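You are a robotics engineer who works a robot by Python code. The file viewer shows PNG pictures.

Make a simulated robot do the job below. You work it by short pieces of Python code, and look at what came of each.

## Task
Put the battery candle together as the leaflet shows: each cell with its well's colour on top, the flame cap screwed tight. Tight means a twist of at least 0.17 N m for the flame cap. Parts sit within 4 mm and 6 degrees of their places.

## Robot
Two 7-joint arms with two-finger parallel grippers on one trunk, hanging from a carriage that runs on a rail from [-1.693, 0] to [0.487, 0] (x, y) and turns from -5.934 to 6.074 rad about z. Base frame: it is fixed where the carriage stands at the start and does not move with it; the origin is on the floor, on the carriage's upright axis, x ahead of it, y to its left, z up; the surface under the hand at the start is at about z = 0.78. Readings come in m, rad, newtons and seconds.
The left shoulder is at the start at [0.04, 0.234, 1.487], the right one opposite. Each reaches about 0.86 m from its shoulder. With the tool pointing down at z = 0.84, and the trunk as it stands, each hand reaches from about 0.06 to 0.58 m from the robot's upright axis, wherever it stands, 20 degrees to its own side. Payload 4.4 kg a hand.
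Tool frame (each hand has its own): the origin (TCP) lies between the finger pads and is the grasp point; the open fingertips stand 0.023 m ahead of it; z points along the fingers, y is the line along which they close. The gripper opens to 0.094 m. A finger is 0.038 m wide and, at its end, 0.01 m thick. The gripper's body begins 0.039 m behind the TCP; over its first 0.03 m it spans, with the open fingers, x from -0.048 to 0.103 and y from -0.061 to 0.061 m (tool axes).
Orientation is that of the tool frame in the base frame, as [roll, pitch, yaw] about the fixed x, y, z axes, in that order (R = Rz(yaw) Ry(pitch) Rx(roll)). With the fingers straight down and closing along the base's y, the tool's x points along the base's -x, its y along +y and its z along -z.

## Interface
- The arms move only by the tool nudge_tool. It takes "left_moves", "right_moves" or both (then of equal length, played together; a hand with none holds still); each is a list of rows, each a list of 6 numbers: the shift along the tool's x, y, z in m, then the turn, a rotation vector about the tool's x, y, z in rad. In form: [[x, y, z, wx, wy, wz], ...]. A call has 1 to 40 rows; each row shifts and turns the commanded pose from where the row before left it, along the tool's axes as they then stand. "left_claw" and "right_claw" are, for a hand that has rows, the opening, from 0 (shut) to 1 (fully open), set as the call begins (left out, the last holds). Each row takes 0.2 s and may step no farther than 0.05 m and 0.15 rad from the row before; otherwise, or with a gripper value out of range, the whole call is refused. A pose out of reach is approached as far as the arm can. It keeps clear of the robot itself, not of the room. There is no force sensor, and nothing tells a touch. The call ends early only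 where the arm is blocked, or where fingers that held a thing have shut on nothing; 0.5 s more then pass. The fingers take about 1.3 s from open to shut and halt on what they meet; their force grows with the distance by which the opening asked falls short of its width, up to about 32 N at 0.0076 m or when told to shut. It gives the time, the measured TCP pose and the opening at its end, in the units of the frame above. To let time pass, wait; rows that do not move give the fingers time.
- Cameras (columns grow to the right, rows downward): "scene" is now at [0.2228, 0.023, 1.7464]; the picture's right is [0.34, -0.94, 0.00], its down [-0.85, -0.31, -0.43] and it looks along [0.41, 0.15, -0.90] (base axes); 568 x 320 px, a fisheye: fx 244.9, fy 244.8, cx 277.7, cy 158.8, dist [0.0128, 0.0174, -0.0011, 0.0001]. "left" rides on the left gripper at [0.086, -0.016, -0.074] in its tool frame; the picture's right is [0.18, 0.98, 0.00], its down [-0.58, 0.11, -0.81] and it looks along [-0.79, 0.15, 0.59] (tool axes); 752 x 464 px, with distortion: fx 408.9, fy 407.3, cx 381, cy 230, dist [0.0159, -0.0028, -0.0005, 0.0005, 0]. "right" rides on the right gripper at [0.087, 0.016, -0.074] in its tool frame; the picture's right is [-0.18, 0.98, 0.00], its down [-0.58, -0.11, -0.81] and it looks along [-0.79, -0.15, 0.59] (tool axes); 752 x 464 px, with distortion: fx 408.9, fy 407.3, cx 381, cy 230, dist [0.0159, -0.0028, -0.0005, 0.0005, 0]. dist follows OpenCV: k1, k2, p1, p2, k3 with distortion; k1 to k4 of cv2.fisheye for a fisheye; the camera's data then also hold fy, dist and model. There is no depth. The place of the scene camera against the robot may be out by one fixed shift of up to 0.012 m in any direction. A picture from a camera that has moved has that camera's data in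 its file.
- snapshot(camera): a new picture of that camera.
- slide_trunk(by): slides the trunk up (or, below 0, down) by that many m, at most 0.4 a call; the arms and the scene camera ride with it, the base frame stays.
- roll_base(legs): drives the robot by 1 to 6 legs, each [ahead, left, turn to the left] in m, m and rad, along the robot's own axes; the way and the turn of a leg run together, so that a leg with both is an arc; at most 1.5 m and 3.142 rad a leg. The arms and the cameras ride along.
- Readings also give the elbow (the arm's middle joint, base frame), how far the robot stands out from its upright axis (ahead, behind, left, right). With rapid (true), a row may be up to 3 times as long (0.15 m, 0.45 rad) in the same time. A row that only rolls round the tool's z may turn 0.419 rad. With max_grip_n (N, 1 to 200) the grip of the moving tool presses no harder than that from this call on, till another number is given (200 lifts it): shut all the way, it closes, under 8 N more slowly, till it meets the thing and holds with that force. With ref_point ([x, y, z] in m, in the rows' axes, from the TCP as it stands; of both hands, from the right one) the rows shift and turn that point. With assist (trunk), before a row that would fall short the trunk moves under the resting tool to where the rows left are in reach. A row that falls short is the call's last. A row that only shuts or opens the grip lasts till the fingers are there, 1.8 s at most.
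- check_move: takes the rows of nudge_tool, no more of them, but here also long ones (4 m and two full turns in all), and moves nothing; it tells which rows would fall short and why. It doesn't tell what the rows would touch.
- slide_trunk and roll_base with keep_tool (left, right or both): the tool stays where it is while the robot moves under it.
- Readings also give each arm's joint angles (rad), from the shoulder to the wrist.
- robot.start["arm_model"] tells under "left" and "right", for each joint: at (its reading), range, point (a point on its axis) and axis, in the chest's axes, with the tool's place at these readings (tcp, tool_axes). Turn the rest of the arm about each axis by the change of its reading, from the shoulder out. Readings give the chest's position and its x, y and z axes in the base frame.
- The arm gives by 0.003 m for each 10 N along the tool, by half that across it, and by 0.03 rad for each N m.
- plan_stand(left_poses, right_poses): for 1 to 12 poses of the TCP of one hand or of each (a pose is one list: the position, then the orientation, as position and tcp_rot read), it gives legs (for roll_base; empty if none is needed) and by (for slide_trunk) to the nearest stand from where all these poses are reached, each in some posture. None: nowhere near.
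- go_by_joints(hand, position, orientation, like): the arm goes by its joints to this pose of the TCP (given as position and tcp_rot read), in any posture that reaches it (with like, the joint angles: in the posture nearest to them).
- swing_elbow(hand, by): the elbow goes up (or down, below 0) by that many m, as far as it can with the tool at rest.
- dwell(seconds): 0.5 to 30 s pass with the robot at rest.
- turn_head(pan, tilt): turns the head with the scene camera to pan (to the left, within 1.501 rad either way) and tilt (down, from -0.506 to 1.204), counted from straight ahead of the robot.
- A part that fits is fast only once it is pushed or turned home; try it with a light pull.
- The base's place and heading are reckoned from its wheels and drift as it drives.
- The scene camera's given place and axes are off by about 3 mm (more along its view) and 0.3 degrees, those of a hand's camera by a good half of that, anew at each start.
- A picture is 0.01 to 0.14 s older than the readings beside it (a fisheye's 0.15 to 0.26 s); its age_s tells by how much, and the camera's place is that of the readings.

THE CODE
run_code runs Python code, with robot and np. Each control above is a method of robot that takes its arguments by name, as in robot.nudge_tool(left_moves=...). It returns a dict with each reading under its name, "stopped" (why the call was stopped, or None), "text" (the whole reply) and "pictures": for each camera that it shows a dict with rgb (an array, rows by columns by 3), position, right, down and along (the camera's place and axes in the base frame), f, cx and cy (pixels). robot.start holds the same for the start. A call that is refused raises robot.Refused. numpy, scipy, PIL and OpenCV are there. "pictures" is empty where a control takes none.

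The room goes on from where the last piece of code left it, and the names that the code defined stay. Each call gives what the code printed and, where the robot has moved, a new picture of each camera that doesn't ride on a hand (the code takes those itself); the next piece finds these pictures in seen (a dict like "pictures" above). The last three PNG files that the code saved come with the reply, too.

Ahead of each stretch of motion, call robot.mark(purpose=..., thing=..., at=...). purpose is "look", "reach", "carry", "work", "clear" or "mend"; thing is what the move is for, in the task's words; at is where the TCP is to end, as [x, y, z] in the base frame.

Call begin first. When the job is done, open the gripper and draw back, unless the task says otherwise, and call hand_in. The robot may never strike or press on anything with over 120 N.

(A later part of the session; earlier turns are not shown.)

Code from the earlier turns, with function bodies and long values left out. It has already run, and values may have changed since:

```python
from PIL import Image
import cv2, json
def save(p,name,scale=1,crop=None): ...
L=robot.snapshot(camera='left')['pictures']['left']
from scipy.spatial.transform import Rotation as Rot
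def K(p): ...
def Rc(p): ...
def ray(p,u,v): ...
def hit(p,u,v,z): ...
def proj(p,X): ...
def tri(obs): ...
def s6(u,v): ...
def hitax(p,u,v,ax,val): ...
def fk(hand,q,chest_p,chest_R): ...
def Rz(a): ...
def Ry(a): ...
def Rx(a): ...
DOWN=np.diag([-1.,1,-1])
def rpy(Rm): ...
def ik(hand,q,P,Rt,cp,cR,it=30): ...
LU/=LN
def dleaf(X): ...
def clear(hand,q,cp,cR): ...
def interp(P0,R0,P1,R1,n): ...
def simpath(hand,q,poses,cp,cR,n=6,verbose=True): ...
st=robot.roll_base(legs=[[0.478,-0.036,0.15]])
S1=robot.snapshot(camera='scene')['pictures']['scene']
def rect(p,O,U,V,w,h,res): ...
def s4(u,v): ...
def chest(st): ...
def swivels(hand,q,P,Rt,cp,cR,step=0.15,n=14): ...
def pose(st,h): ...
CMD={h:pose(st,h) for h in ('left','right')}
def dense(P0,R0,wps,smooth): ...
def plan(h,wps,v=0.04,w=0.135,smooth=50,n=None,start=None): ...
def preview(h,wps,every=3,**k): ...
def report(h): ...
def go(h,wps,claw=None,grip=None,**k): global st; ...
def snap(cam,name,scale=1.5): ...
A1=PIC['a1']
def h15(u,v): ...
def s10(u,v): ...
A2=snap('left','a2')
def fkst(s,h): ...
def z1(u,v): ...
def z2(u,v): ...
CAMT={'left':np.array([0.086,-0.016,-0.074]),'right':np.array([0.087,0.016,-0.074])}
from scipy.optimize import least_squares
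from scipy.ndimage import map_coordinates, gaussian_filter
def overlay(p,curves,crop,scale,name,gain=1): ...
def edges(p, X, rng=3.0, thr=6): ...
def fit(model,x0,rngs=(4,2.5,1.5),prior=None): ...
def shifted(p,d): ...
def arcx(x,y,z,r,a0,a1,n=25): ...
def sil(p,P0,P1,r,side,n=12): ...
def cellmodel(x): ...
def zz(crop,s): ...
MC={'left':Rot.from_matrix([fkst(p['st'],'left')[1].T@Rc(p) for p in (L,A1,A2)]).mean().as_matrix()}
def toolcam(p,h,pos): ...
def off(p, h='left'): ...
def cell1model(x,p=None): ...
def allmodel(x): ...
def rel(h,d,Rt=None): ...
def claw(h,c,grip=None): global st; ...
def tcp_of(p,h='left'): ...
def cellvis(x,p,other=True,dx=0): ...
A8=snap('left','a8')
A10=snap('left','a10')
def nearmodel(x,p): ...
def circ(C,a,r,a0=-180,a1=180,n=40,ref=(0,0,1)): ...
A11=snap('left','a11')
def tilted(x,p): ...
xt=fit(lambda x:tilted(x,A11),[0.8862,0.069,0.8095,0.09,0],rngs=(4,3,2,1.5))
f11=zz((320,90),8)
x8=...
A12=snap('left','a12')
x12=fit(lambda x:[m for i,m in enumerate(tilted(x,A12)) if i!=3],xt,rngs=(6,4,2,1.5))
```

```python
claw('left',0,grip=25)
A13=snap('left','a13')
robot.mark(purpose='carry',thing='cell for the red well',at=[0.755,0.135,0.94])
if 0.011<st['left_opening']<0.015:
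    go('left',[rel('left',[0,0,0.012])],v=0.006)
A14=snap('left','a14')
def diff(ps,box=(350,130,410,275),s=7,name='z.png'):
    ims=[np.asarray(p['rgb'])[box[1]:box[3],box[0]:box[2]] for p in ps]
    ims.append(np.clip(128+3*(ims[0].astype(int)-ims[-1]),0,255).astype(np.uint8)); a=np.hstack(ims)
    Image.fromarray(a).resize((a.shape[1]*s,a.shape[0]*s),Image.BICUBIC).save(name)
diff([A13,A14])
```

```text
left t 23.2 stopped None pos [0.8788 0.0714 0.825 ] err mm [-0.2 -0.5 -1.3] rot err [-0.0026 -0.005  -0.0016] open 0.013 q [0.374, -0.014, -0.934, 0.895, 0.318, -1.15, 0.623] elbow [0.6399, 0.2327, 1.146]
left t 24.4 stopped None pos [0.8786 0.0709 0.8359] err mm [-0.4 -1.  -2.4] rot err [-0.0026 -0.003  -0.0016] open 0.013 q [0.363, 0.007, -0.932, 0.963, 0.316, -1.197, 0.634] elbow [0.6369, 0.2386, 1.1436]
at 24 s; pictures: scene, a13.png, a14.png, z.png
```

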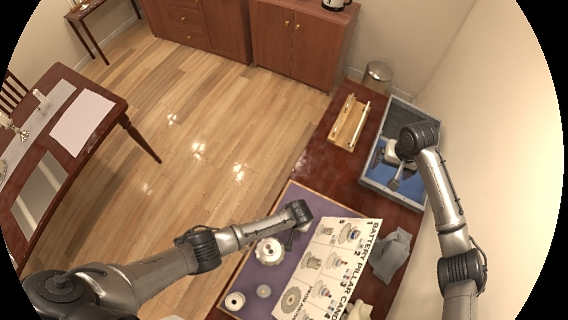

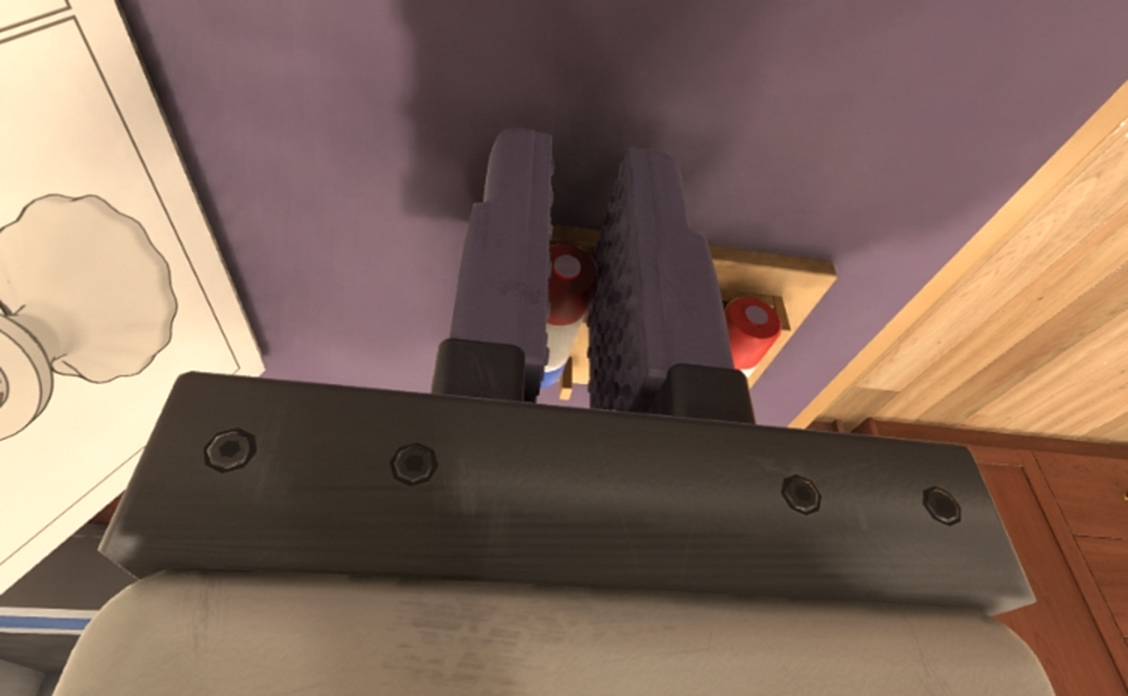

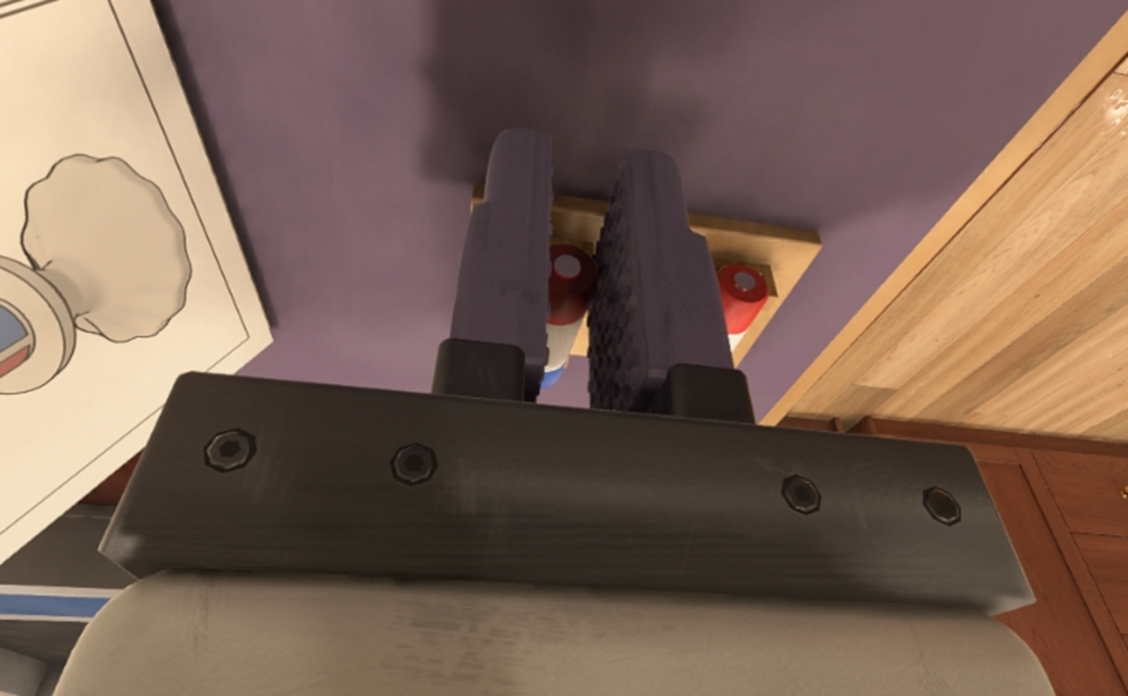

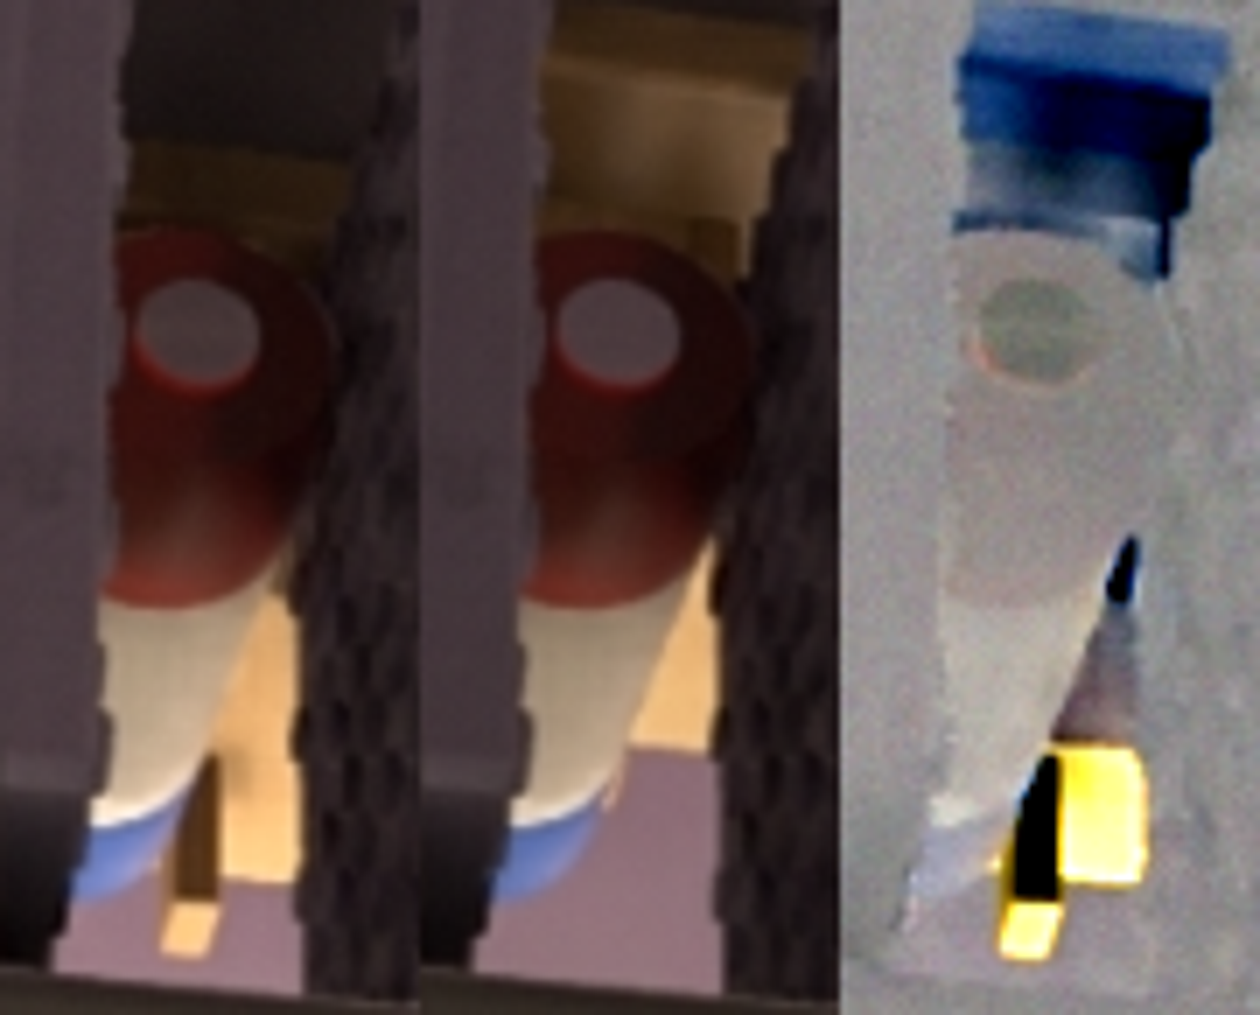

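```python
def inhand(p,h='left'):
    # camera in a frame with the tool pointing down and the TCP at the origin
    T=dict(p); T['position']=DOWN@CAMT[h]; T['right'],T['down'],T['along']=(DOWN@MC[h]).T; return T
def heldmodel(x,p):
    C=np.array([x[0],x[3],x[1]]); a=np.array([np.cos(x[2]),0,-np.sin(x[2])])
    return [(p,circ(C,a,0.0063,100,200)),(p,circ(C+a*0.012,a,0.0071,-20,60)),(p,circ(C+a*0.0372,a,0.0071,5,60)),(p,circ(C+a*0.0481,a,0.0071,5,60)),(p,sil(p,C+a*0.012,C+a*0.046,0.0071,-1,30)),(p,circ(C-a*x[4],a,x[5]))]
T14=inhand(A14)
xh=fit(lambda x:heldmodel(x,T14),[0.0068,-0.0152,0.165,0,0.0015,0.0027],rngs=(3,2,1.5),prior=lambda x:np.array([x[3]/0.0001,(x[2]-0.165)/0.003])); print(xh)
overlay(T14,[X for p,X in heldmodel(xh,T14)],(340,150,420,275),8,'z1.png',1.4)
def Rins(az,tilt):
    # hand comes from azimuth az, camera up, fingers tilted down by tilt
    z=-np.array([np.cos(az)*np.cos(tilt),np.sin(az)*np.cos(tilt),np.sin(tilt)]); y=np.cross(z,[0,0,1]); y/=np.linalg.norm(y); return np.c_[np.cross(y,z),y,z]
def vcam(P,Rm,h='left'):
    T=dict(L); T['position']=np.array(P)+Rm@CAMT[h]; T['right'],T['down'],T['along']=(Rm@MC[h]).T; return T
RI=Rins(np.radians(95),0.165)
H0=np.array([0.749,0.106,0.91])
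def mix(Ra,Rb,s): return Rot.from_rotvec(Rot.from_matrix(Rb@Ra.T).as_rotvec()*s).as_matrix()@Ra
for s,P in [(0.5,[0.84,0.11,0.97]),(0.6,[0.83,0.115,0.975]),(0.7,[0.82,0.12,0.98]),(1,[0.80,0.135,0.985])]:
    V=vcam(P,mix(DOWN,RI,s)); print(s,V['position'],proj(V,H0))
preview('left',[([0.872,0.08,0.90],mix(DOWN,RI,0.1)),([0.83,0.115,0.975],mix(DOWN,RI,0.6)),([0.80,0.135,0.985],RI),([0.755,0.137,0.95],RI)])
```

```text
rms 0.394 n 223
[ 0.0068 -0.0151  0.1564  0.0003  0.001   0.0028]
0.5 [0.8132 0.1104 1.0814] [[614.0282  33.706 ]]
0.6 [0.8143 0.1254 1.088 ] [[577.9329  99.4012]]
0.7 [0.8139 0.1419 1.0923] [[543.0245 151.3923]]
1 [0.8108 0.195  1.082 ] [[461.9697 248.5828]]
0 [0.877 0.074 0.857] cam [0.794 0.058 0.935] e0.000 leaf 0.156 elb [0.63 0.25 1.14] [ 0.35  0.04 -0.9   1.08  0.36 -1.29  0.65]
3 [0.862 0.088 0.918] cam [0.801 0.072 1.013] e0.000 leaf 0.217 elb [0.61 0.28 1.13] [ 0.28  0.11 -0.7   1.32  0.6  -1.51  0.76]
6 [0.846 0.102 0.946] cam [0.808 0.094 1.054] e0.000 leaf 0.259 elb [0.58 0.28 1.13] [ 0.2   0.13 -0.51  1.4   0.82 -1.6   0.89]
9 [0.83  0.115 0.973] cam [0.814 0.125 1.086] e0.000 leaf 0.294 elb [0.55 0.28 1.12] [ 0.1   0.12 -0.31  1.46  1.03 -1.66  1.04]
12 [0.816 0.124 0.98 ] cam [0.817 0.157 1.089] e0.000 leaf 0.309 elb [0.52 0.26 1.11] [ 0.01  0.07 -0.14  1.45  1.21 -1.66  1.18]
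15 [0.8   0.134 0.983] cam [0.81  0.191 1.081] e0.000 leaf 0.314 elb [0.48 0.24 1.11] [-0.09  0.01  0.02  1.45  1.37 -1.63  1.32]
17 [0.755 0.137 0.95 ] cam [0.766 0.197 1.047] e0.000 leaf 0.300 elb [0.45 0.24 1.11] [-0.18  0.01  0.04  1.41  1.4  -1.62  1.22]
18 every row is in reach
at 24 s; pictures: scene, z1.png
```

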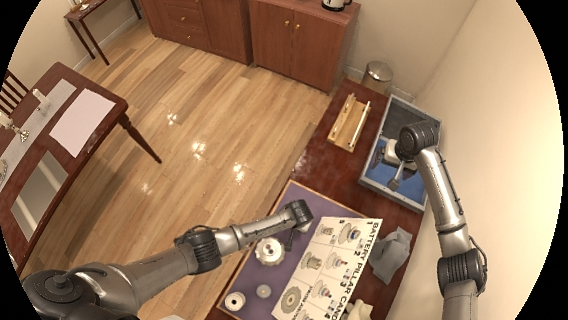

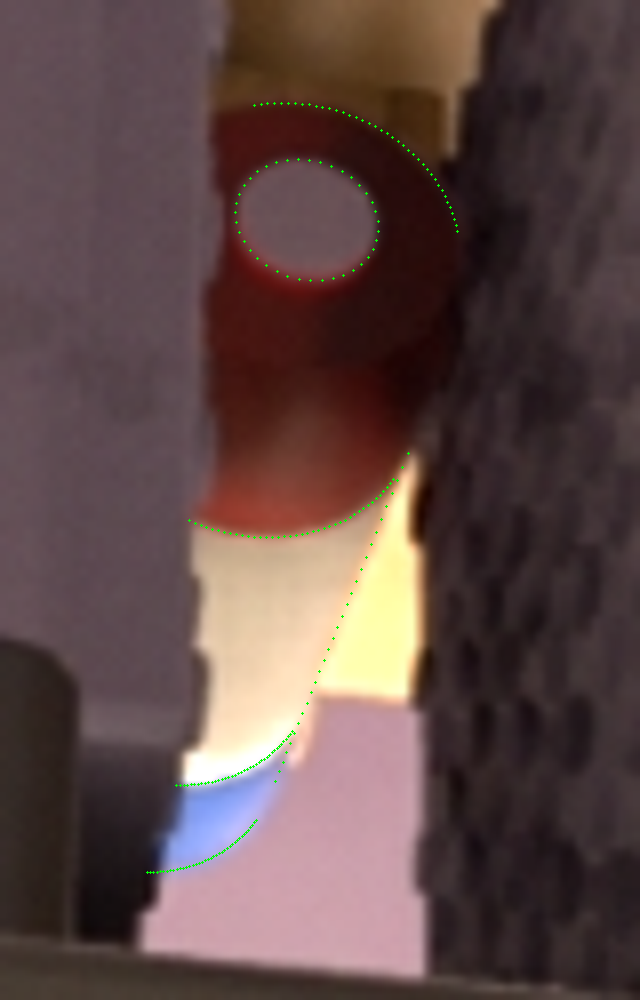

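```python
def box(x,y,z,n=5):
    g=np.meshgrid(np.linspace(*x,n),np.linspace(*y,n),np.linspace(*z,n)); return np.c_[[a.ravel() for a in g]].T
def handpts(h,op):
    s=-1 if h=='left' else 1
    return dict(fing=np.vstack([box((-.019,.019),(sg*op/2,sg*(op/2+.015)),(-.039,.025)) for sg in (1,-1)]),body=box((-.048,.03),(-.061,.061),(-.09,-.039),9),cam=np.vstack([box((.069,.103),(s*0,s*.033),(-.092,-.057)),np.linspace([.086,s*.016,-.08],[.03,0,-.105],8)]),wrist=box((-.045,.045),(-.045,.045),(-.2,-.09),7))
HOLD=[((0.749,0.106),0.021,0.79,0.92),((0.749,0.106),0.042,0.85,0.878),((0.749,0.106),0.06,0.79,0.81),((0.606,0.055),0.026,0.79,0.875),((0.527,0.123),0.032,0.79,0.885)]
def dcyl(X,c):
    r=np.linalg.norm(X[:,:2]-c[0],axis=1)-c[1]; z=np.maximum(c[2]-X[:,2],X[:,2]-c[3]); return (np.hypot(np.maximum(r,0),np.maximum(z,0))+np.minimum(np.maximum(r,z),0)).min()
def clearance(h,wps,op=0.014,**k):
    rows,ps=plan(h,wps,**k); out={}
    for name,Xt in handpts(h,op).items():
        X=np.vstack([Xt@r.T+p for p,r in ps]); out[name]=np.round([dcyl(X,c) for c in HOLD]+[dleaf(X).min(),X[:,2].min()],3)
    for k_,v in out.items(): print('   ',k_,v)
RI=Rins(np.radians(95),0.16)
wps=[([0.874,0.08,0.90],mix(DOWN,RI,0.1)),([0.817,0.115,0.978],mix(DOWN,RI,0.6))]
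clearance('left',wps)
go('left',wps,v=0.03)
B1p=snap('left','b1')
diff([A14,B1p])
```

```text
fing [0.036 0.042 0.053 0.182 0.241 0.067 0.83 ]
    body [0.068 0.059 0.093 0.208 0.238 0.067 0.892]
    cam [0.022 0.039 0.106 0.151 0.225 0.099 0.916]
    wrist [0.069 0.081 0.139 0.217 0.281 0.107 0.943]
left t 27.0 stopped None pos [0.8168 0.1157 0.9787] err mm [-0.2  0.7  0.7] rot err [ 0.0037 -0.0034 -0.0063] open 0.013 q [0.075, 0.133, -0.325, 1.511, 1.047, -1.667, 1.063] elbow [0.5371, 0.2854, 1.1227]
at 27 s; pictures: scene, b1.png, z.png
```

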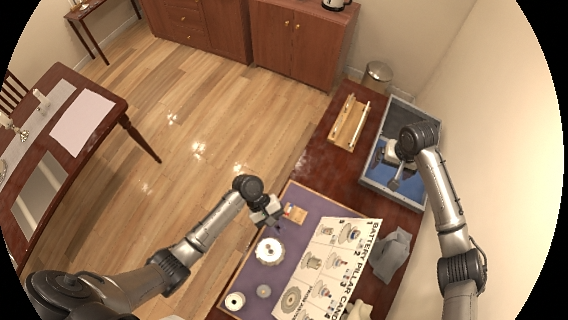

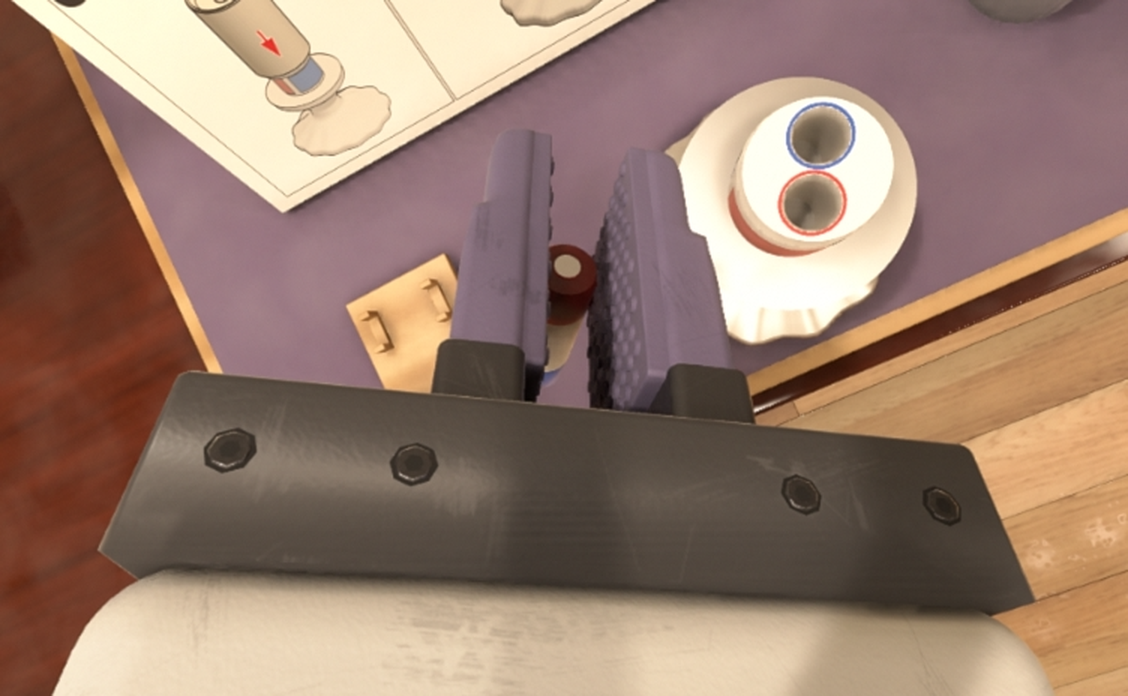

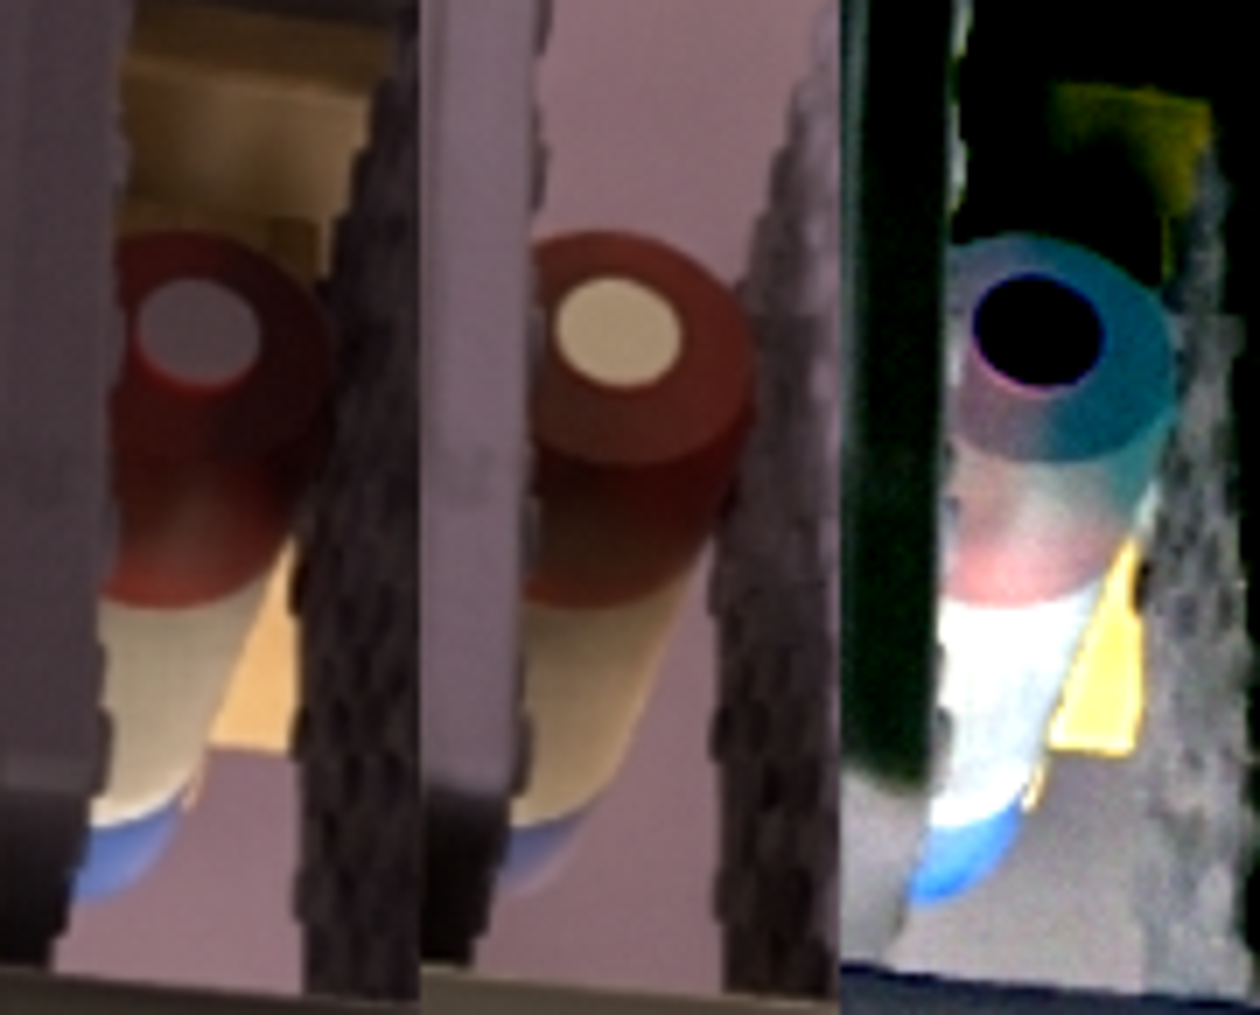

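```python
print(tri([(B1p,*h15(821,135)),(L,295/4,772/4)]))
print(tri([(B1p,*h15(821,135)),(S1,*s10(556,622))]))
def hc(C,r,a0=-180,a1=180,n=48):
    t=np.radians(np.linspace(a0,a1,n)); return np.array(C)+r*np.c_[np.cos(t),np.sin(t),0*t]
def ringpts(p,C,r,col,a0=-180,a1=175,n=60,rng=4):
    X=hc(C,r,a0,a1,n); uv=proj(p,X); t=np.gradient(uv,axis=0); nrm=np.c_[-t[:,1],t[:,0]]; nrm/=np.linalg.norm(nrm,axis=1)[:,None]
    I=np.asarray(p['rgb']).astype(float); ch=(I[...,0]-I[...,1]) if col=='r' else (I[...,2]-I[...,0]); ch=gaussian_filter(ch,0.7)
    s=np.arange(-rng,rng+.01,0.1); pts=uv[:,None,:]+nrm[:,None,:]*s[None,:,None]; v=map_coordinates(ch,[pts[...,1],pts[...,0]],order=3)
    i=v.argmax(1); ok=(v.max(1)>(55 if col=='r' else 8))&(i>0)&(i<len(s)-1)
    return (uv+nrm*s[i][:,None])[ok]
def ringfit(p,pts,z,r=None):
    X=np.array([hit(p,u,v,z) for u,v in pts])[:,:2]
    o=least_squares(lambda x:(np.linalg.norm(X-x[:2],axis=1)-(r or x[2]))*1e3,np.r_[X.mean(0),0.009],loss='soft_l1',f_scale=0.2); return o.x,np.std(o.fun)
for z in (0.90,0.905,0.91):
    pb=ringpts(B1p,hit(B1p,*h15(821,135),z),0.009,'b'); pr=ringpts(B1p,hit(B1p,*h15(813,203),z),0.009,'r')
    print(z,ringfit(B1p,pb,z),ringfit(B1p,pr,z),len(pb),len(pr))
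overlay(B1p,[],(465,40,625,190),7,'z1.png',0.9)
for P in ([0.775,0.19,0.975],[0.765,0.195,0.975],[0.80,0.15,0.975],[0.79,0.18,0.975]):
    V=vcam(P,RI); print(P,proj(V,[[0.742,0.098,0.905],[0.755,0.114,0.905]]).ravel())
```

```text
(array([0.74  , 0.0963, 0.899 ]), [array([ 0. , -0.2]), array([ 0., -0.])])
(array([0.7388, 0.1016, 0.9038]), [array([10.7,  6.2]), array([ 1.6, -0. ])])
0.9 (array([0.7406, 0.0965, 0.0092]), np.float64(0.03830909308147309)) (array([0.7507, 0.1133, 0.0091]), np.float64(0.025812192658176997)) 60 60
0.905 (array([0.7422, 0.0973, 0.009 ]), np.float64(0.04151374438982447)) (array([0.7521, 0.1137, 0.0088]), np.float64(0.02491548778562318)) 60 60
0.91 (array([0.7438, 0.0981, 0.0087]), np.float64(0.04203413215198314)) (array([0.7534, 0.114 , 0.0086]), np.float64(0.028147337841513298)) 60 60
[0.775, 0.19, 0.975] [436.0641 135.9295 410.4754 154.2463]
[0.765, 0.195, 0.975] [418.9125 125.0907 392.7735 142.8531]
[0.8, 0.15, 0.975] [479.7355 207.0468 454.0219 230.0043]
[0.79, 0.18, 0.975] [462.0662 156.0701 437.1849 175.4972]
at 27 s; pictures: z1.png
```

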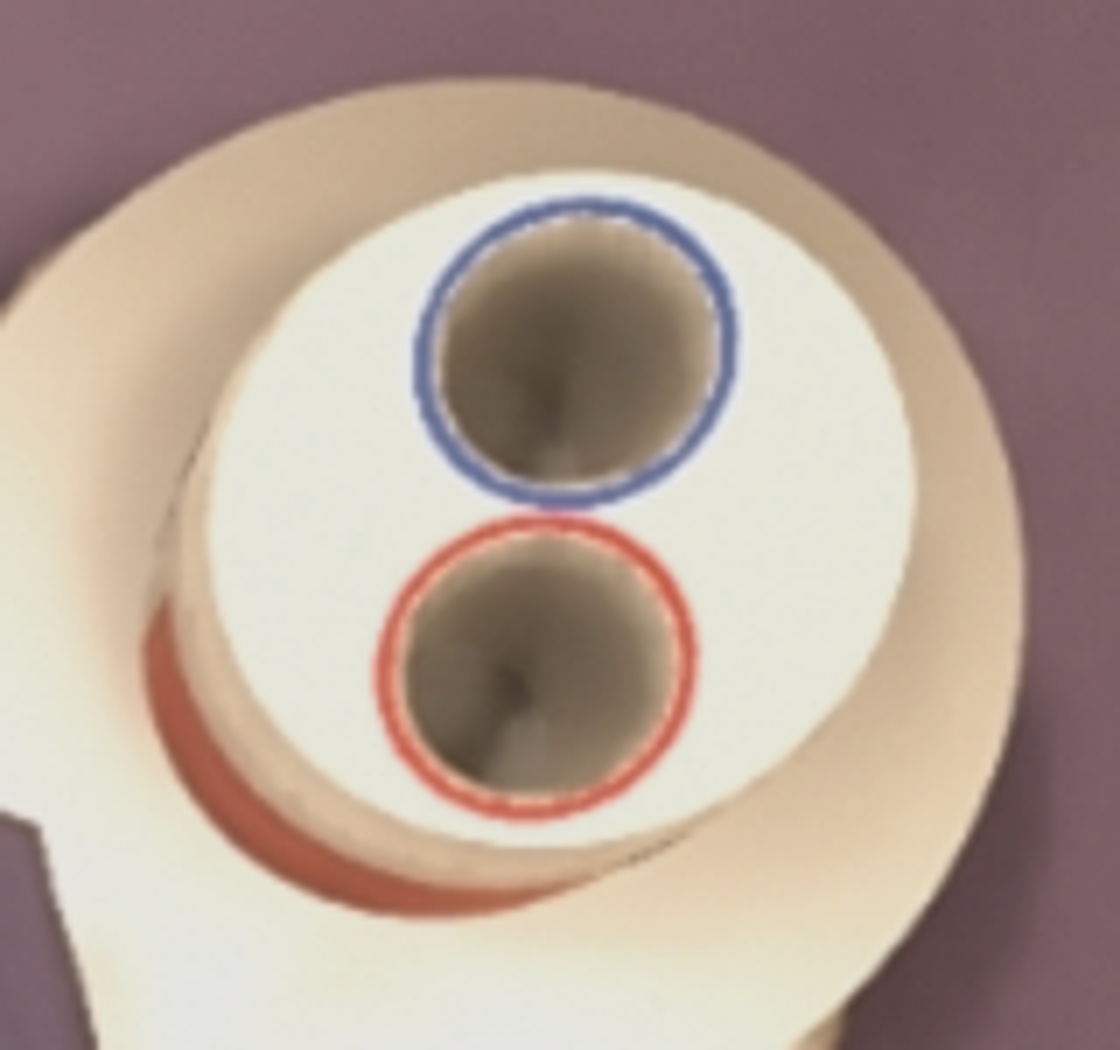

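```python
TIP1=np.array([-0.0552,0.0002,0.0229])
WR=np.array([0.7505,0.1132,0.8993]); WB=np.array([0.7404,0.0964,0.8993])
HOLD[:3]=[((0.7455,0.105),0.021,0.79,0.90),((0.7455,0.105),0.042,0.85,0.868),((0.7455,0.105),0.06,0.79,0.81)]
Ph=WR+[0,0,0.009]-RI@TIP1; print(Ph)
robot.mark(purpose='carry',thing='cell for the red well',at=(Ph-[0,0,0.04]).tolist())
wps=[(Ph+[0.012,0,0.014],mix(DOWN,RI,0.95)),(Ph,RI)]
clearance('left',wps)
go('left',wps,v=0.02,smooth=30)
B2p=snap('left','b2')
print(tcp_of(B2p)[0],fkst(st,'left')[0])
overlay(B2p,[hc(WR,0.0091)],(340,190,420,280),11,'z1.png',1.0)
```

```text
[0.7495 0.127  0.9664]
    fing [0.044 0.076 0.133 0.127 0.18  0.166 0.943]
    body [0.053 0.063 0.116 0.122 0.138 0.214 0.925]
    cam [0.15  0.165 0.212 0.23  0.242 0.242 1.013]
    wrist [0.103 0.102 0.139 0.172 0.17  0.264 0.936]
left t 29.1 stopped None pos [0.749  0.1276 0.9655] err mm [-0.5  0.6 -0.9] rot err [ 0.002  -0.0022 -0.0051] open 0.013 q [-0.209, 0.021, 0.005, 1.489, 1.419, -1.588, 1.271] elbow [0.4375, 0.2376, 1.114]
[0.7494 0.1269 0.9669] [0.7505 0.1258 0.9652]
at 29 s; pictures: scene, b2.png, z1.png
```

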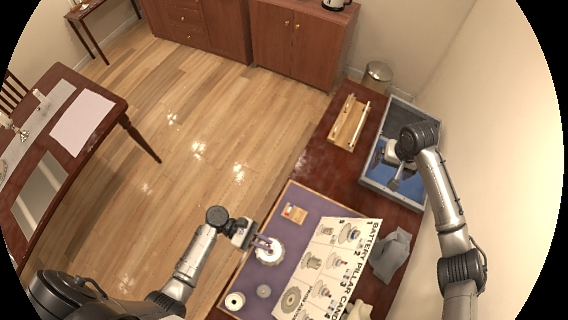

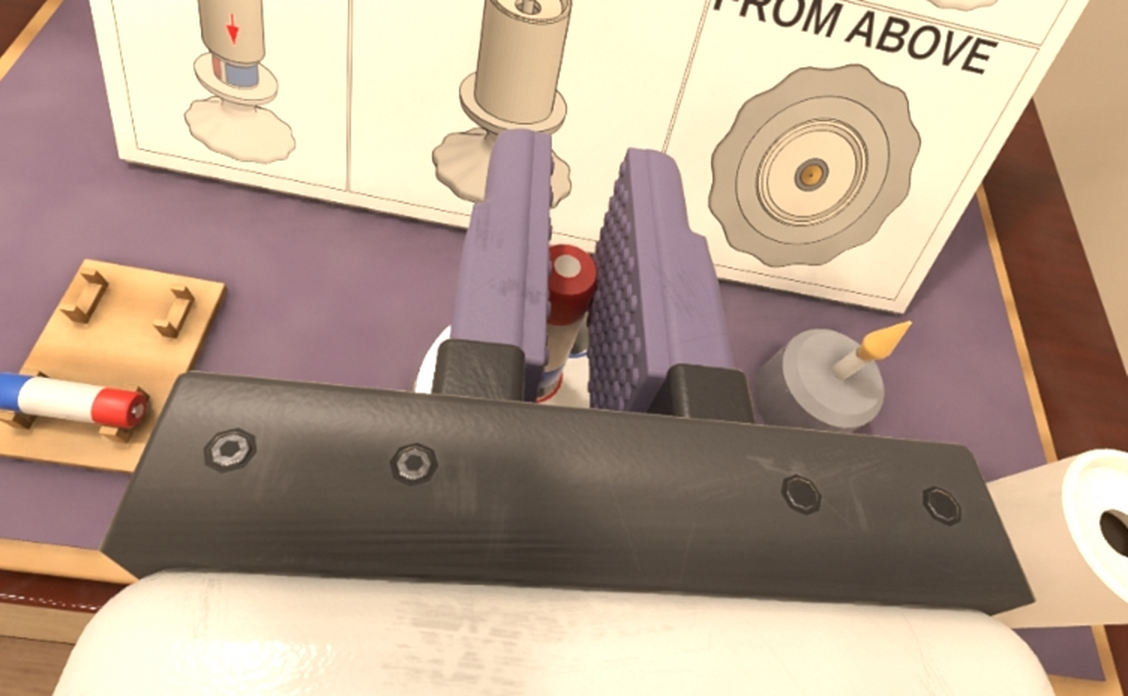

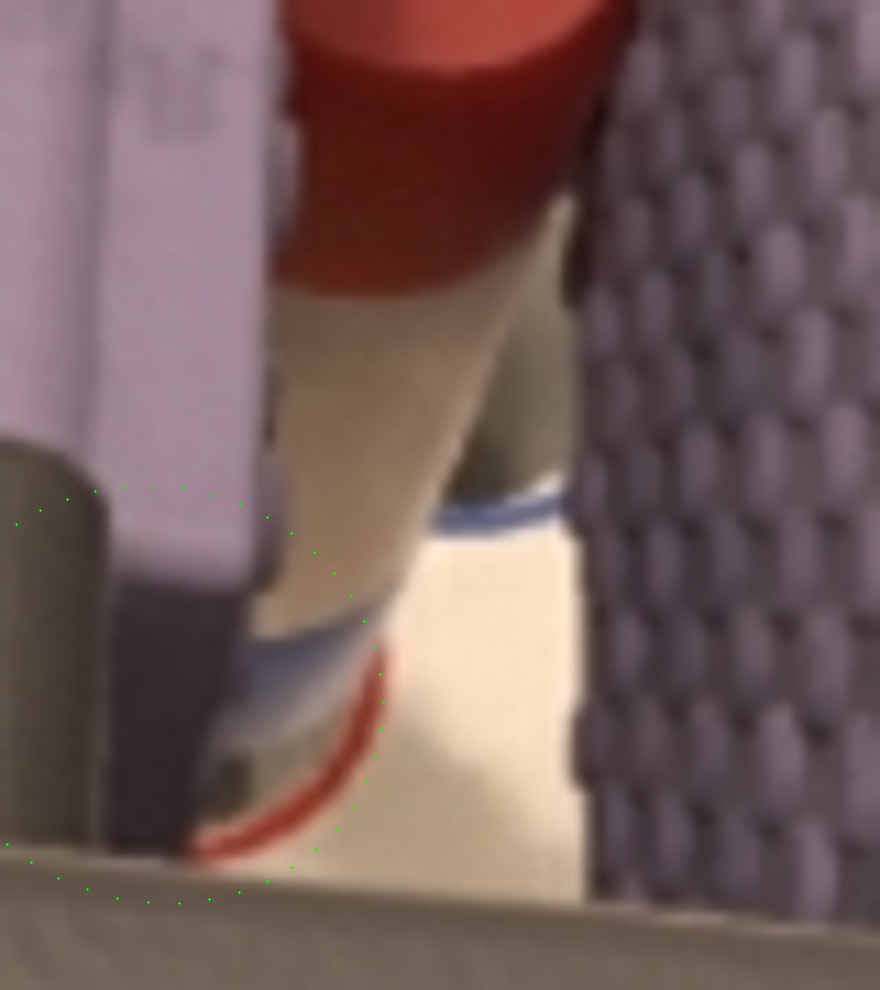

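```python
obs0={'LF':[(A1,186,78),(A2,287,120),(A10,295,297),(A14,272,341),(B1p,283,212),(B2p,119,156)],
'LFin':[(A1,164,66),(A2,265,112),(A10,273,290),(A14,249,338),(B1p,287,196),(B2p,136,149)],
'div':[(B1p,454,100),(B2p,349,191),(L,188/4*1.5,725/4*1.5)],
'arrow':[(B1p,268,44),(B2p,233,33),(L,62/4*1.5,960/4*1.5)],
'foot':[(A2,165,92),(A10,170,282),(A14,140,341),(B1p,305,152),(B2p,190,133)],
'plate':[(A2,70,92),(A10,65,291),(B1p,289,86),(B2p,224,70)],
'bd1':[(B1p,346,305),(B2p,86,260)],'bd2':[(B1p,444,253),(B2p,226,282)]}
X0={}
for n,o in obs0.items():
    X0[n],e=tri([(p,*h15(u,v)) for p,u,v in o]); print(n,X0[n],np.array(e).ravel())
def patch(p,X,U,V,half=0.011,res=0.00025):
    g=rect(p,np.array(X)-half*np.array(U)-half*np.array(V),U,V,2*half+1e-6,2*half+1e-6,res).astype(np.float32).mean(2)
    return gaussian_filter(g,2.5)
def refine(X,ps,U,V,half=0.011,res=0.00025):
    U=np.array(U,float);V=np.array(V,float); ref=patch(ps[0],X,U,V,half-0.004,res); out=[(ps[0],*proj(ps[0],X)[0])]
    for p in ps[1:]:
        m=cv2.matchTemplate(patch(p,X,U,V,half,res),ref,cv2.TM_CCOEFF_NORMED); j,i=np.unravel_index(m.argmax(),m.shape)
        if 0<i<m.shape[1]-1 and 0<j<m.shape[0]-1 and m.max()>0.85:
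            di=.5*(m[j,i-1]-m[j,i+1])/(m[j,i-1]-2*m[j,i]+m[j,i+1]); dj=.5*(m[j-1,i]-m[j+1,i])/(m[j-1,i]-2*m[j,i]+m[j+1,i])
            c=(m.shape[0]-1)/2; out.append((p,*proj(p,X+U*(i+di-c)*res+V*(j+dj-c)*res)[0]))
    return out
OBS={}
for n,o in obs0.items():
    ps=[B1p]+[p for p,_,_ in o if p is not B1p]
    OBS[n]=refine(X0[n],ps,[1,0,0],[0,1,0] if n[:2]=='bd' else LU); X0[n],e=tri(OBS[n]) if len(OBS[n])>1 else (X0[n],[]); print(n,len(OBS[n]),X0[n],np.array(e).ravel())
```

```text
LF [ 0.9599 -0.0087  0.7976] [-2.6  0.  -0.6  1.6 -0.1  0.4 -1.7  0.8  0.2  0.7  1.3  3.8]
LFin [ 0.9517 -0.0124  0.8025] [-1.9 -0.  -0.4  1.3  0.4  0.7 -2.5 -0.1  0.2  1.1  1.1  2.5]
div [ 0.8519 -0.0147  0.8018] [-0.1 -0.3 -0.5  1.9 -1.5  0.3]
arrow [ 0.9038 -0.0468  0.8553] [ 0.2  0.9  0.   1.8 -1.7  0.4]
foot [ 0.9227 -0.0207  0.8245] [10.6 -0.4 13.4 -3.   4.7 -3.3 -2.4 -5.3  0.5 -8.8]
plate [ 0.907  -0.0339  0.8448] [-4.6  1.9 -1.6 -0.4  1.   0.3 -1.1  1.9]
bd1 [0.9478 0.0503 0.8011] [ 0.  -0.1 -0.1  0. ]
bd2 [0.8876 0.0506 0.8052] [ 0.2 -0.5 -0.6  0.2]
LF 6 [ 0.9608 -0.0087  0.7959] [ 0.5  0.8 -2.7  0.1 -0.1  1.5  0.5  0.  -2.1  0.2  0.7  2.7]
LFin 6 [ 0.9521 -0.0121  0.8016] [ 0.6  0.8 -3.   0.1 -0.1  1.5  0.6  0.1 -2.5  0.3  0.5  2.9]
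div 3 [ 0.8525 -0.0153  0.8015] [-1.  -0.3  0.5  2.5 -1.3  0.5]
arrow 3 [ 0.9039 -0.0465  0.8561] [-0.8 -0.1  0.7  3.  -1.4  0.7]
foot 5 [ 0.9249 -0.023   0.8198] [ 0.1  0.5 -0.9  1.6 -0.5  0.3 -4.5  0.9  0.7  2.9]
plate 4 [ 0.9085 -0.0358  0.8417] [-0.2  0.2 -2.4  2.  -2.4  0.4  0.6  2.6]
bd1 2 [0.9459 0.0514 0.805 ] [-0.   0.   0.1  0. ]
bd2 2 [0.8881 0.0502 0.8037] [-0. -0. -0.  0.]
at 29 s; pictures: none, as the robot has not moved
```

```python
def moved(p,d):
    if 'g' not in p: p['g']=gaussian_filter(np.asarray(p['rgb']).astype(float),(0.6,0.6,0))
    q=dict(p); q['position']=p['position']+d[:3]; q['right'],q['down'],q['along']=(Rot.from_rotvec(d[3:6]).as_matrix()@Rc(p)).T; return q
RP={'b1r':(B1p,'r',ringpts(B1p,WR,0.0091,'r')),'b1b':(B1p,'b',ringpts(B1p,WB,0.0091,'b')),
    'b2r':(B2p,'r',ringpts(B2p,WR+[0,-0.002,0],0.0091,'r',100,180,20,3)),'b2b':(B2p,'b',ringpts(B2p,WB+[0,-0.002,0],0.0091,'b',85,130,14,3)),
    'Lb':(L,'b',ringpts(L,WB,0.0091,'b',170,370,30,2))}
print({k:len(v[2]) for k,v in RP.items()})
# second cell as a shared feature
def c2model(x,p,sides=(1,-1),bands=(0.012,0.0372),a0=-55,a1=55):
    x0,y0,z=x; c=np.degrees(np.arctan2(p['position'][1]-y0,p['position'][2]-z))
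    return [(p,arcx(x0,y0,z,0.0063,c-70,c+70,20))]+[(p,arcx(x0+l,y0,z,0.0071,c+a0,c+a1)) for l in bands]+[(p,sil(p,[x0+0.003,y0,z],[x0+0.03,y0,z],0.0071,s,20)) for s in sides]
c=hit(B2p,*h15(136,410),0.808); xx=fit(lambda x:c2model([x[0],x[1],0.808],B2p),c[:2],rngs=(3,2,1.5)); print(xx)
o2=[(B2p,*proj(B2p,[*xx,0.808])[0])]
for p in (A10,A14):
    xx=fit(lambda x:nearmodel([x[0],x[1],0.808],p),[0.896,0.1172],rngs=(4,2,1.5)); print(xx); o2.append((p,*proj(p,[*xx,0.808])[0]))
OBS['c2']=o2; X0['c2']=np.array([0.896,0.117,0.808])
OBS['bd2']=OBS['bd2'][:2]+[(A10,*zz((300,70),5)(114,152))]
OBS['bd2'][0]=(B1p,*h15(444,253)); OBS['bd2'][1]=(B2p,*h15(225,282))
OBS['bd1']=[(B1p,*h15(346,305)),(B2p,*h15(86,260))]
views=[A1,A2,A10,A14,B1p,B2p,L]; names=list(OBS)
def vi(p): return [i for i,q in enumerate(views) if q is p][0]
def bares(x,sp=0.001,sr=0.003):
    D=x[:42].reshape(7,6); Vs=[moved(p,d) for p,d in zip(views,D)]; Xs=x[48:].reshape(-1,3); w=x[42:48]; r=[]
    for n,X in zip(names,Xs):
        for p,u,v in OBS[n]: r.append((proj(Vs[vi(p)],X)[0]-[u,v])/(0.6 if n[:2]=='bd' else 0.25))
    for k,(p,col,pts) in RP.items():
        V=Vs[vi(p)]; n_=cv2.undistortPoints(pts.reshape(-1,1,2),K(V),np.array(V['dist'])).reshape(-1,2); d=np.c_[n_,np.ones(len(n_))]@Rc(V).T
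        X=V['position']+d*((w[4]-V['position'][2])/d[:,2])[:,None]
        r.append((np.linalg.norm(X[:,:2]-(w[:2] if col=='r' else w[2:4]),axis=1)-w[5])/(0.0002 if p is not L else 0.001))
    s=np.tile([sp]*3+[sr]*3,(7,1)); s[6,:3]=[0.0025,0.002,0.001]; r.append((D/s).ravel())
    r.append([(Xs[names.index('bd1'),2]-Xs[names.index('bd2'),2])/0.0002])
    return np.concatenate(r)
x0=np.r_[np.zeros(42),WR[:2],WB[:2],WR[2],0.0091,np.concatenate([X0[n] for n in names])]
o=least_squares(bares,x0,x_scale=1e-3,loss='soft_l1',f_scale=2); xb=o.x; print('cost',o.cost,len(o.fun)); print(xb[:42].reshape(7,6)*1e3); print(xb[42:48]); print(dict(zip(names,xb[48:].reshape(-1,3))))
def q_(x):
    P,Rm=tcp_of(moved(B2p,x[30:36])); return np.r_[x[42:44],x[46]]-(P+Rm@TIP1)
Cv=np.linalg.inv(o.jac.T@o.jac); G=np.array([(q_(xb+e*1e-6)-q_(xb))/1e-6 for e in np.eye(len(xb))]).T
print('well - tip',q_(xb),'sd',np.sqrt(np.diag(G@Cv@G.T)))
```

```text
{'b1r': 60, 'b1b': 60, 'b2r': 18, 'b2b': 8, 'Lb': 9}
rms 0.335 n 108
[0.8968 0.1158]
rms 0.316 n 70
[0.8961 0.1171]
rms 0.405 n 51
[0.8963 0.1182]
cost 17.598299407381127 268
[[ 0.0059 -0.5715  0.4121 -1.6414 -0.6965 -0.783 ]
 [ 0.0804  0.0419  0.0909  0.1501 -1.6736 -0.3685]
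 [-0.1287  0.1115  0.0948  1.5893  0.8896 -0.4744]
 [-0.2366 -0.6941  0.2784 -1.2482  1.8431  0.1161]
 [ 0.3164  0.1412 -0.1987  0.902  -0.5547  1.7552]
 [-0.1409  1.2159 -0.9735  2.9404 -0.5365 -0.3381]
 [ 0.6638 -0.5154  0.2093  0.0402 -1.354   0.1917]]
[0.7512 0.1135 0.7411 0.0967 0.8997 0.0091]
{'LF': array([ 0.9623, -0.0094,  0.7943]), 'LFin': array([ 0.9536, -0.0128,  0.8   ]), 'div': array([ 0.8525, -0.0138,  0.8023]), 'arrow': array([ 0.9039, -0.0452,  0.8564]), 'foot': array([ 0.9262, -0.0235,  0.8182]), 'plate': array([ 0.9095, -0.036 ,  0.8403]), 'bd1': array([0.9506, 0.05  , 0.7961]), 'bd2': array([0.8913, 0.0487, 0.7961]), 'c2': array([0.8966, 0.1178, 0.8073])}
well - tip [ 0.0008 -0.0013 -0.0079] sd [0.0001 0.0006 0.0012]
at 29 s; pictures: none, as the robot has not moved
```

```python
B2c=moved(B2p,xb[30:36]); B1c=moved(B1p,xb[24:30]); Lc=moved(L,xb[36:42])
WR=np.r_[xb[42:44],xb[46]]; WB=np.r_[xb[44:46],xb[46]]; XS=dict(zip(names,xb[48:].reshape(-1,3)))
Pl=np.array([XS[n] for n in names[:6]]); LO=Pl.mean(0); LNn=np.linalg.svd(Pl-LO)[2][-1]; print('leaf normal',LNn)
def gray(p): return cv2.cvtColor(np.asarray(p['rgb']).astype(np.uint8),cv2.COLOR_RGB2GRAY)
def landmarks(p,regions):
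    g=gray(p); U=[];X=[]
    for poly,O,N in regions:
        m=np.zeros(g.shape,np.uint8); cv2.fillPoly(m,[np.int32(np.array(poly)/1.5)],255)
        c=cv2.goodFeaturesToTrack(g,50,0.05,7,mask=m)
        if c is None: continue
        for u,v in c.reshape(-1,2):
            d=ray(p,u,v); U.append((u,v)); X.append(p['position']+d*((np.array(O)-p['position'])@N)/(d@N))
    return p,np.float32(U),np.array(X)
def track(LM,p,guess=None):
    p0,U,X=LM; g0=guess or p; U1=proj(g0,X).astype(np.float32)
    U1,ok,err=cv2.calcOpticalFlowPyrLK(gray(p0),gray(p),U.reshape(-1,1,2),U1.reshape(-1,1,2).copy(),winSize=(15,15),maxLevel=1,flags=cv2.OPTFLOW_USE_INITIAL_FLOW)
    U1=U1.reshape(-1,2); ok=ok.ravel()>0
    o=least_squares(lambda d:np.r_[((proj(moved(p,d),X)-U1)[ok]/0.25).ravel(),d/([0.0015]*3+[0.004]*3)],np.zeros(6),x_scale=1e-3,loss='cauchy',f_scale=2)
    print('track n',ok.sum(),'med',np.median(np.abs(o.fun))*0.25,'d',o.x*1e3); return moved(p,o.x)
EZ=np.array([0,0,1.])
LM2=landmarks(B2c,[([(110,15),(1060,15),(905,320),(735,285),(690,130),(480,110),(440,215),(110,170)],LO,LNn),([(75,250),(235,272),(230,295),(70,272)],[0,0,0.7961],EZ),([(0,365),(150,385),(150,445),(0,430)],[0,0,0.809],EZ),([(55,275),(200,285),(190,340),(55,330)],[0,0,0.802],EZ)])
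def ringcheck(V,TIP,W,col,a0,a1):
    pts=ringpts(V,W,0.0091,col,a0,a1,24,3); P,Rm=tcp_of(V); tip=P+Rm@TIP
    if len(pts)>5:
        c,s=ringfit(V,pts,W[2],0.0091); print('ring seen',c[:2],len(pts),'ring-tip mm',(c[:2]-tip[:2])*1e3)
    print('well-tip mm',(W-tip)*1e3,'rot err',Rot.from_matrix(Rm@CMD['left'][1].T).as_rotvec())
    return W-tip
go('left',[rel('left',[0.0008,-0.0014,-0.005])],v=0.004)
B3p=snap('left','b3'); B3c=track(LM2,B3p); e=ringcheck(B3c,TIP1,WR,'r',100,180)
overlay(B3c,[hc(WR,0.0091),hc(WB,0.0091)],(340,190,420,280),11,'z1.png',1.0)
```

```text
leaf normal [-0.0023 -0.8653 -0.5012]
left t 29.9 stopped None pos [0.7491 0.1248 0.9604] err mm [-1.2 -0.8 -1. ] rot err [ 0.002  -0.0022 -0.0041] open 0.0129 q [-0.202, 0.019, 0.002, 1.466, 1.417, -1.583, 1.253] elbow [0.4401, 0.2373, 1.1152]
track n 71 med 0.08900126269993791 d [-1.5327  1.4811 -0.9712  2.5302  0.1933 -1.391 ]
ring seen [0.7398 0.1273] 14 ring-tip mm [-10.9647  14.3029]
well-tip mm [ 0.3772  0.5725 -2.4349] rot err [ 0.005  -0.0015 -0.0021]
at 30 s; pictures: scene, b3.png, z1.png
```

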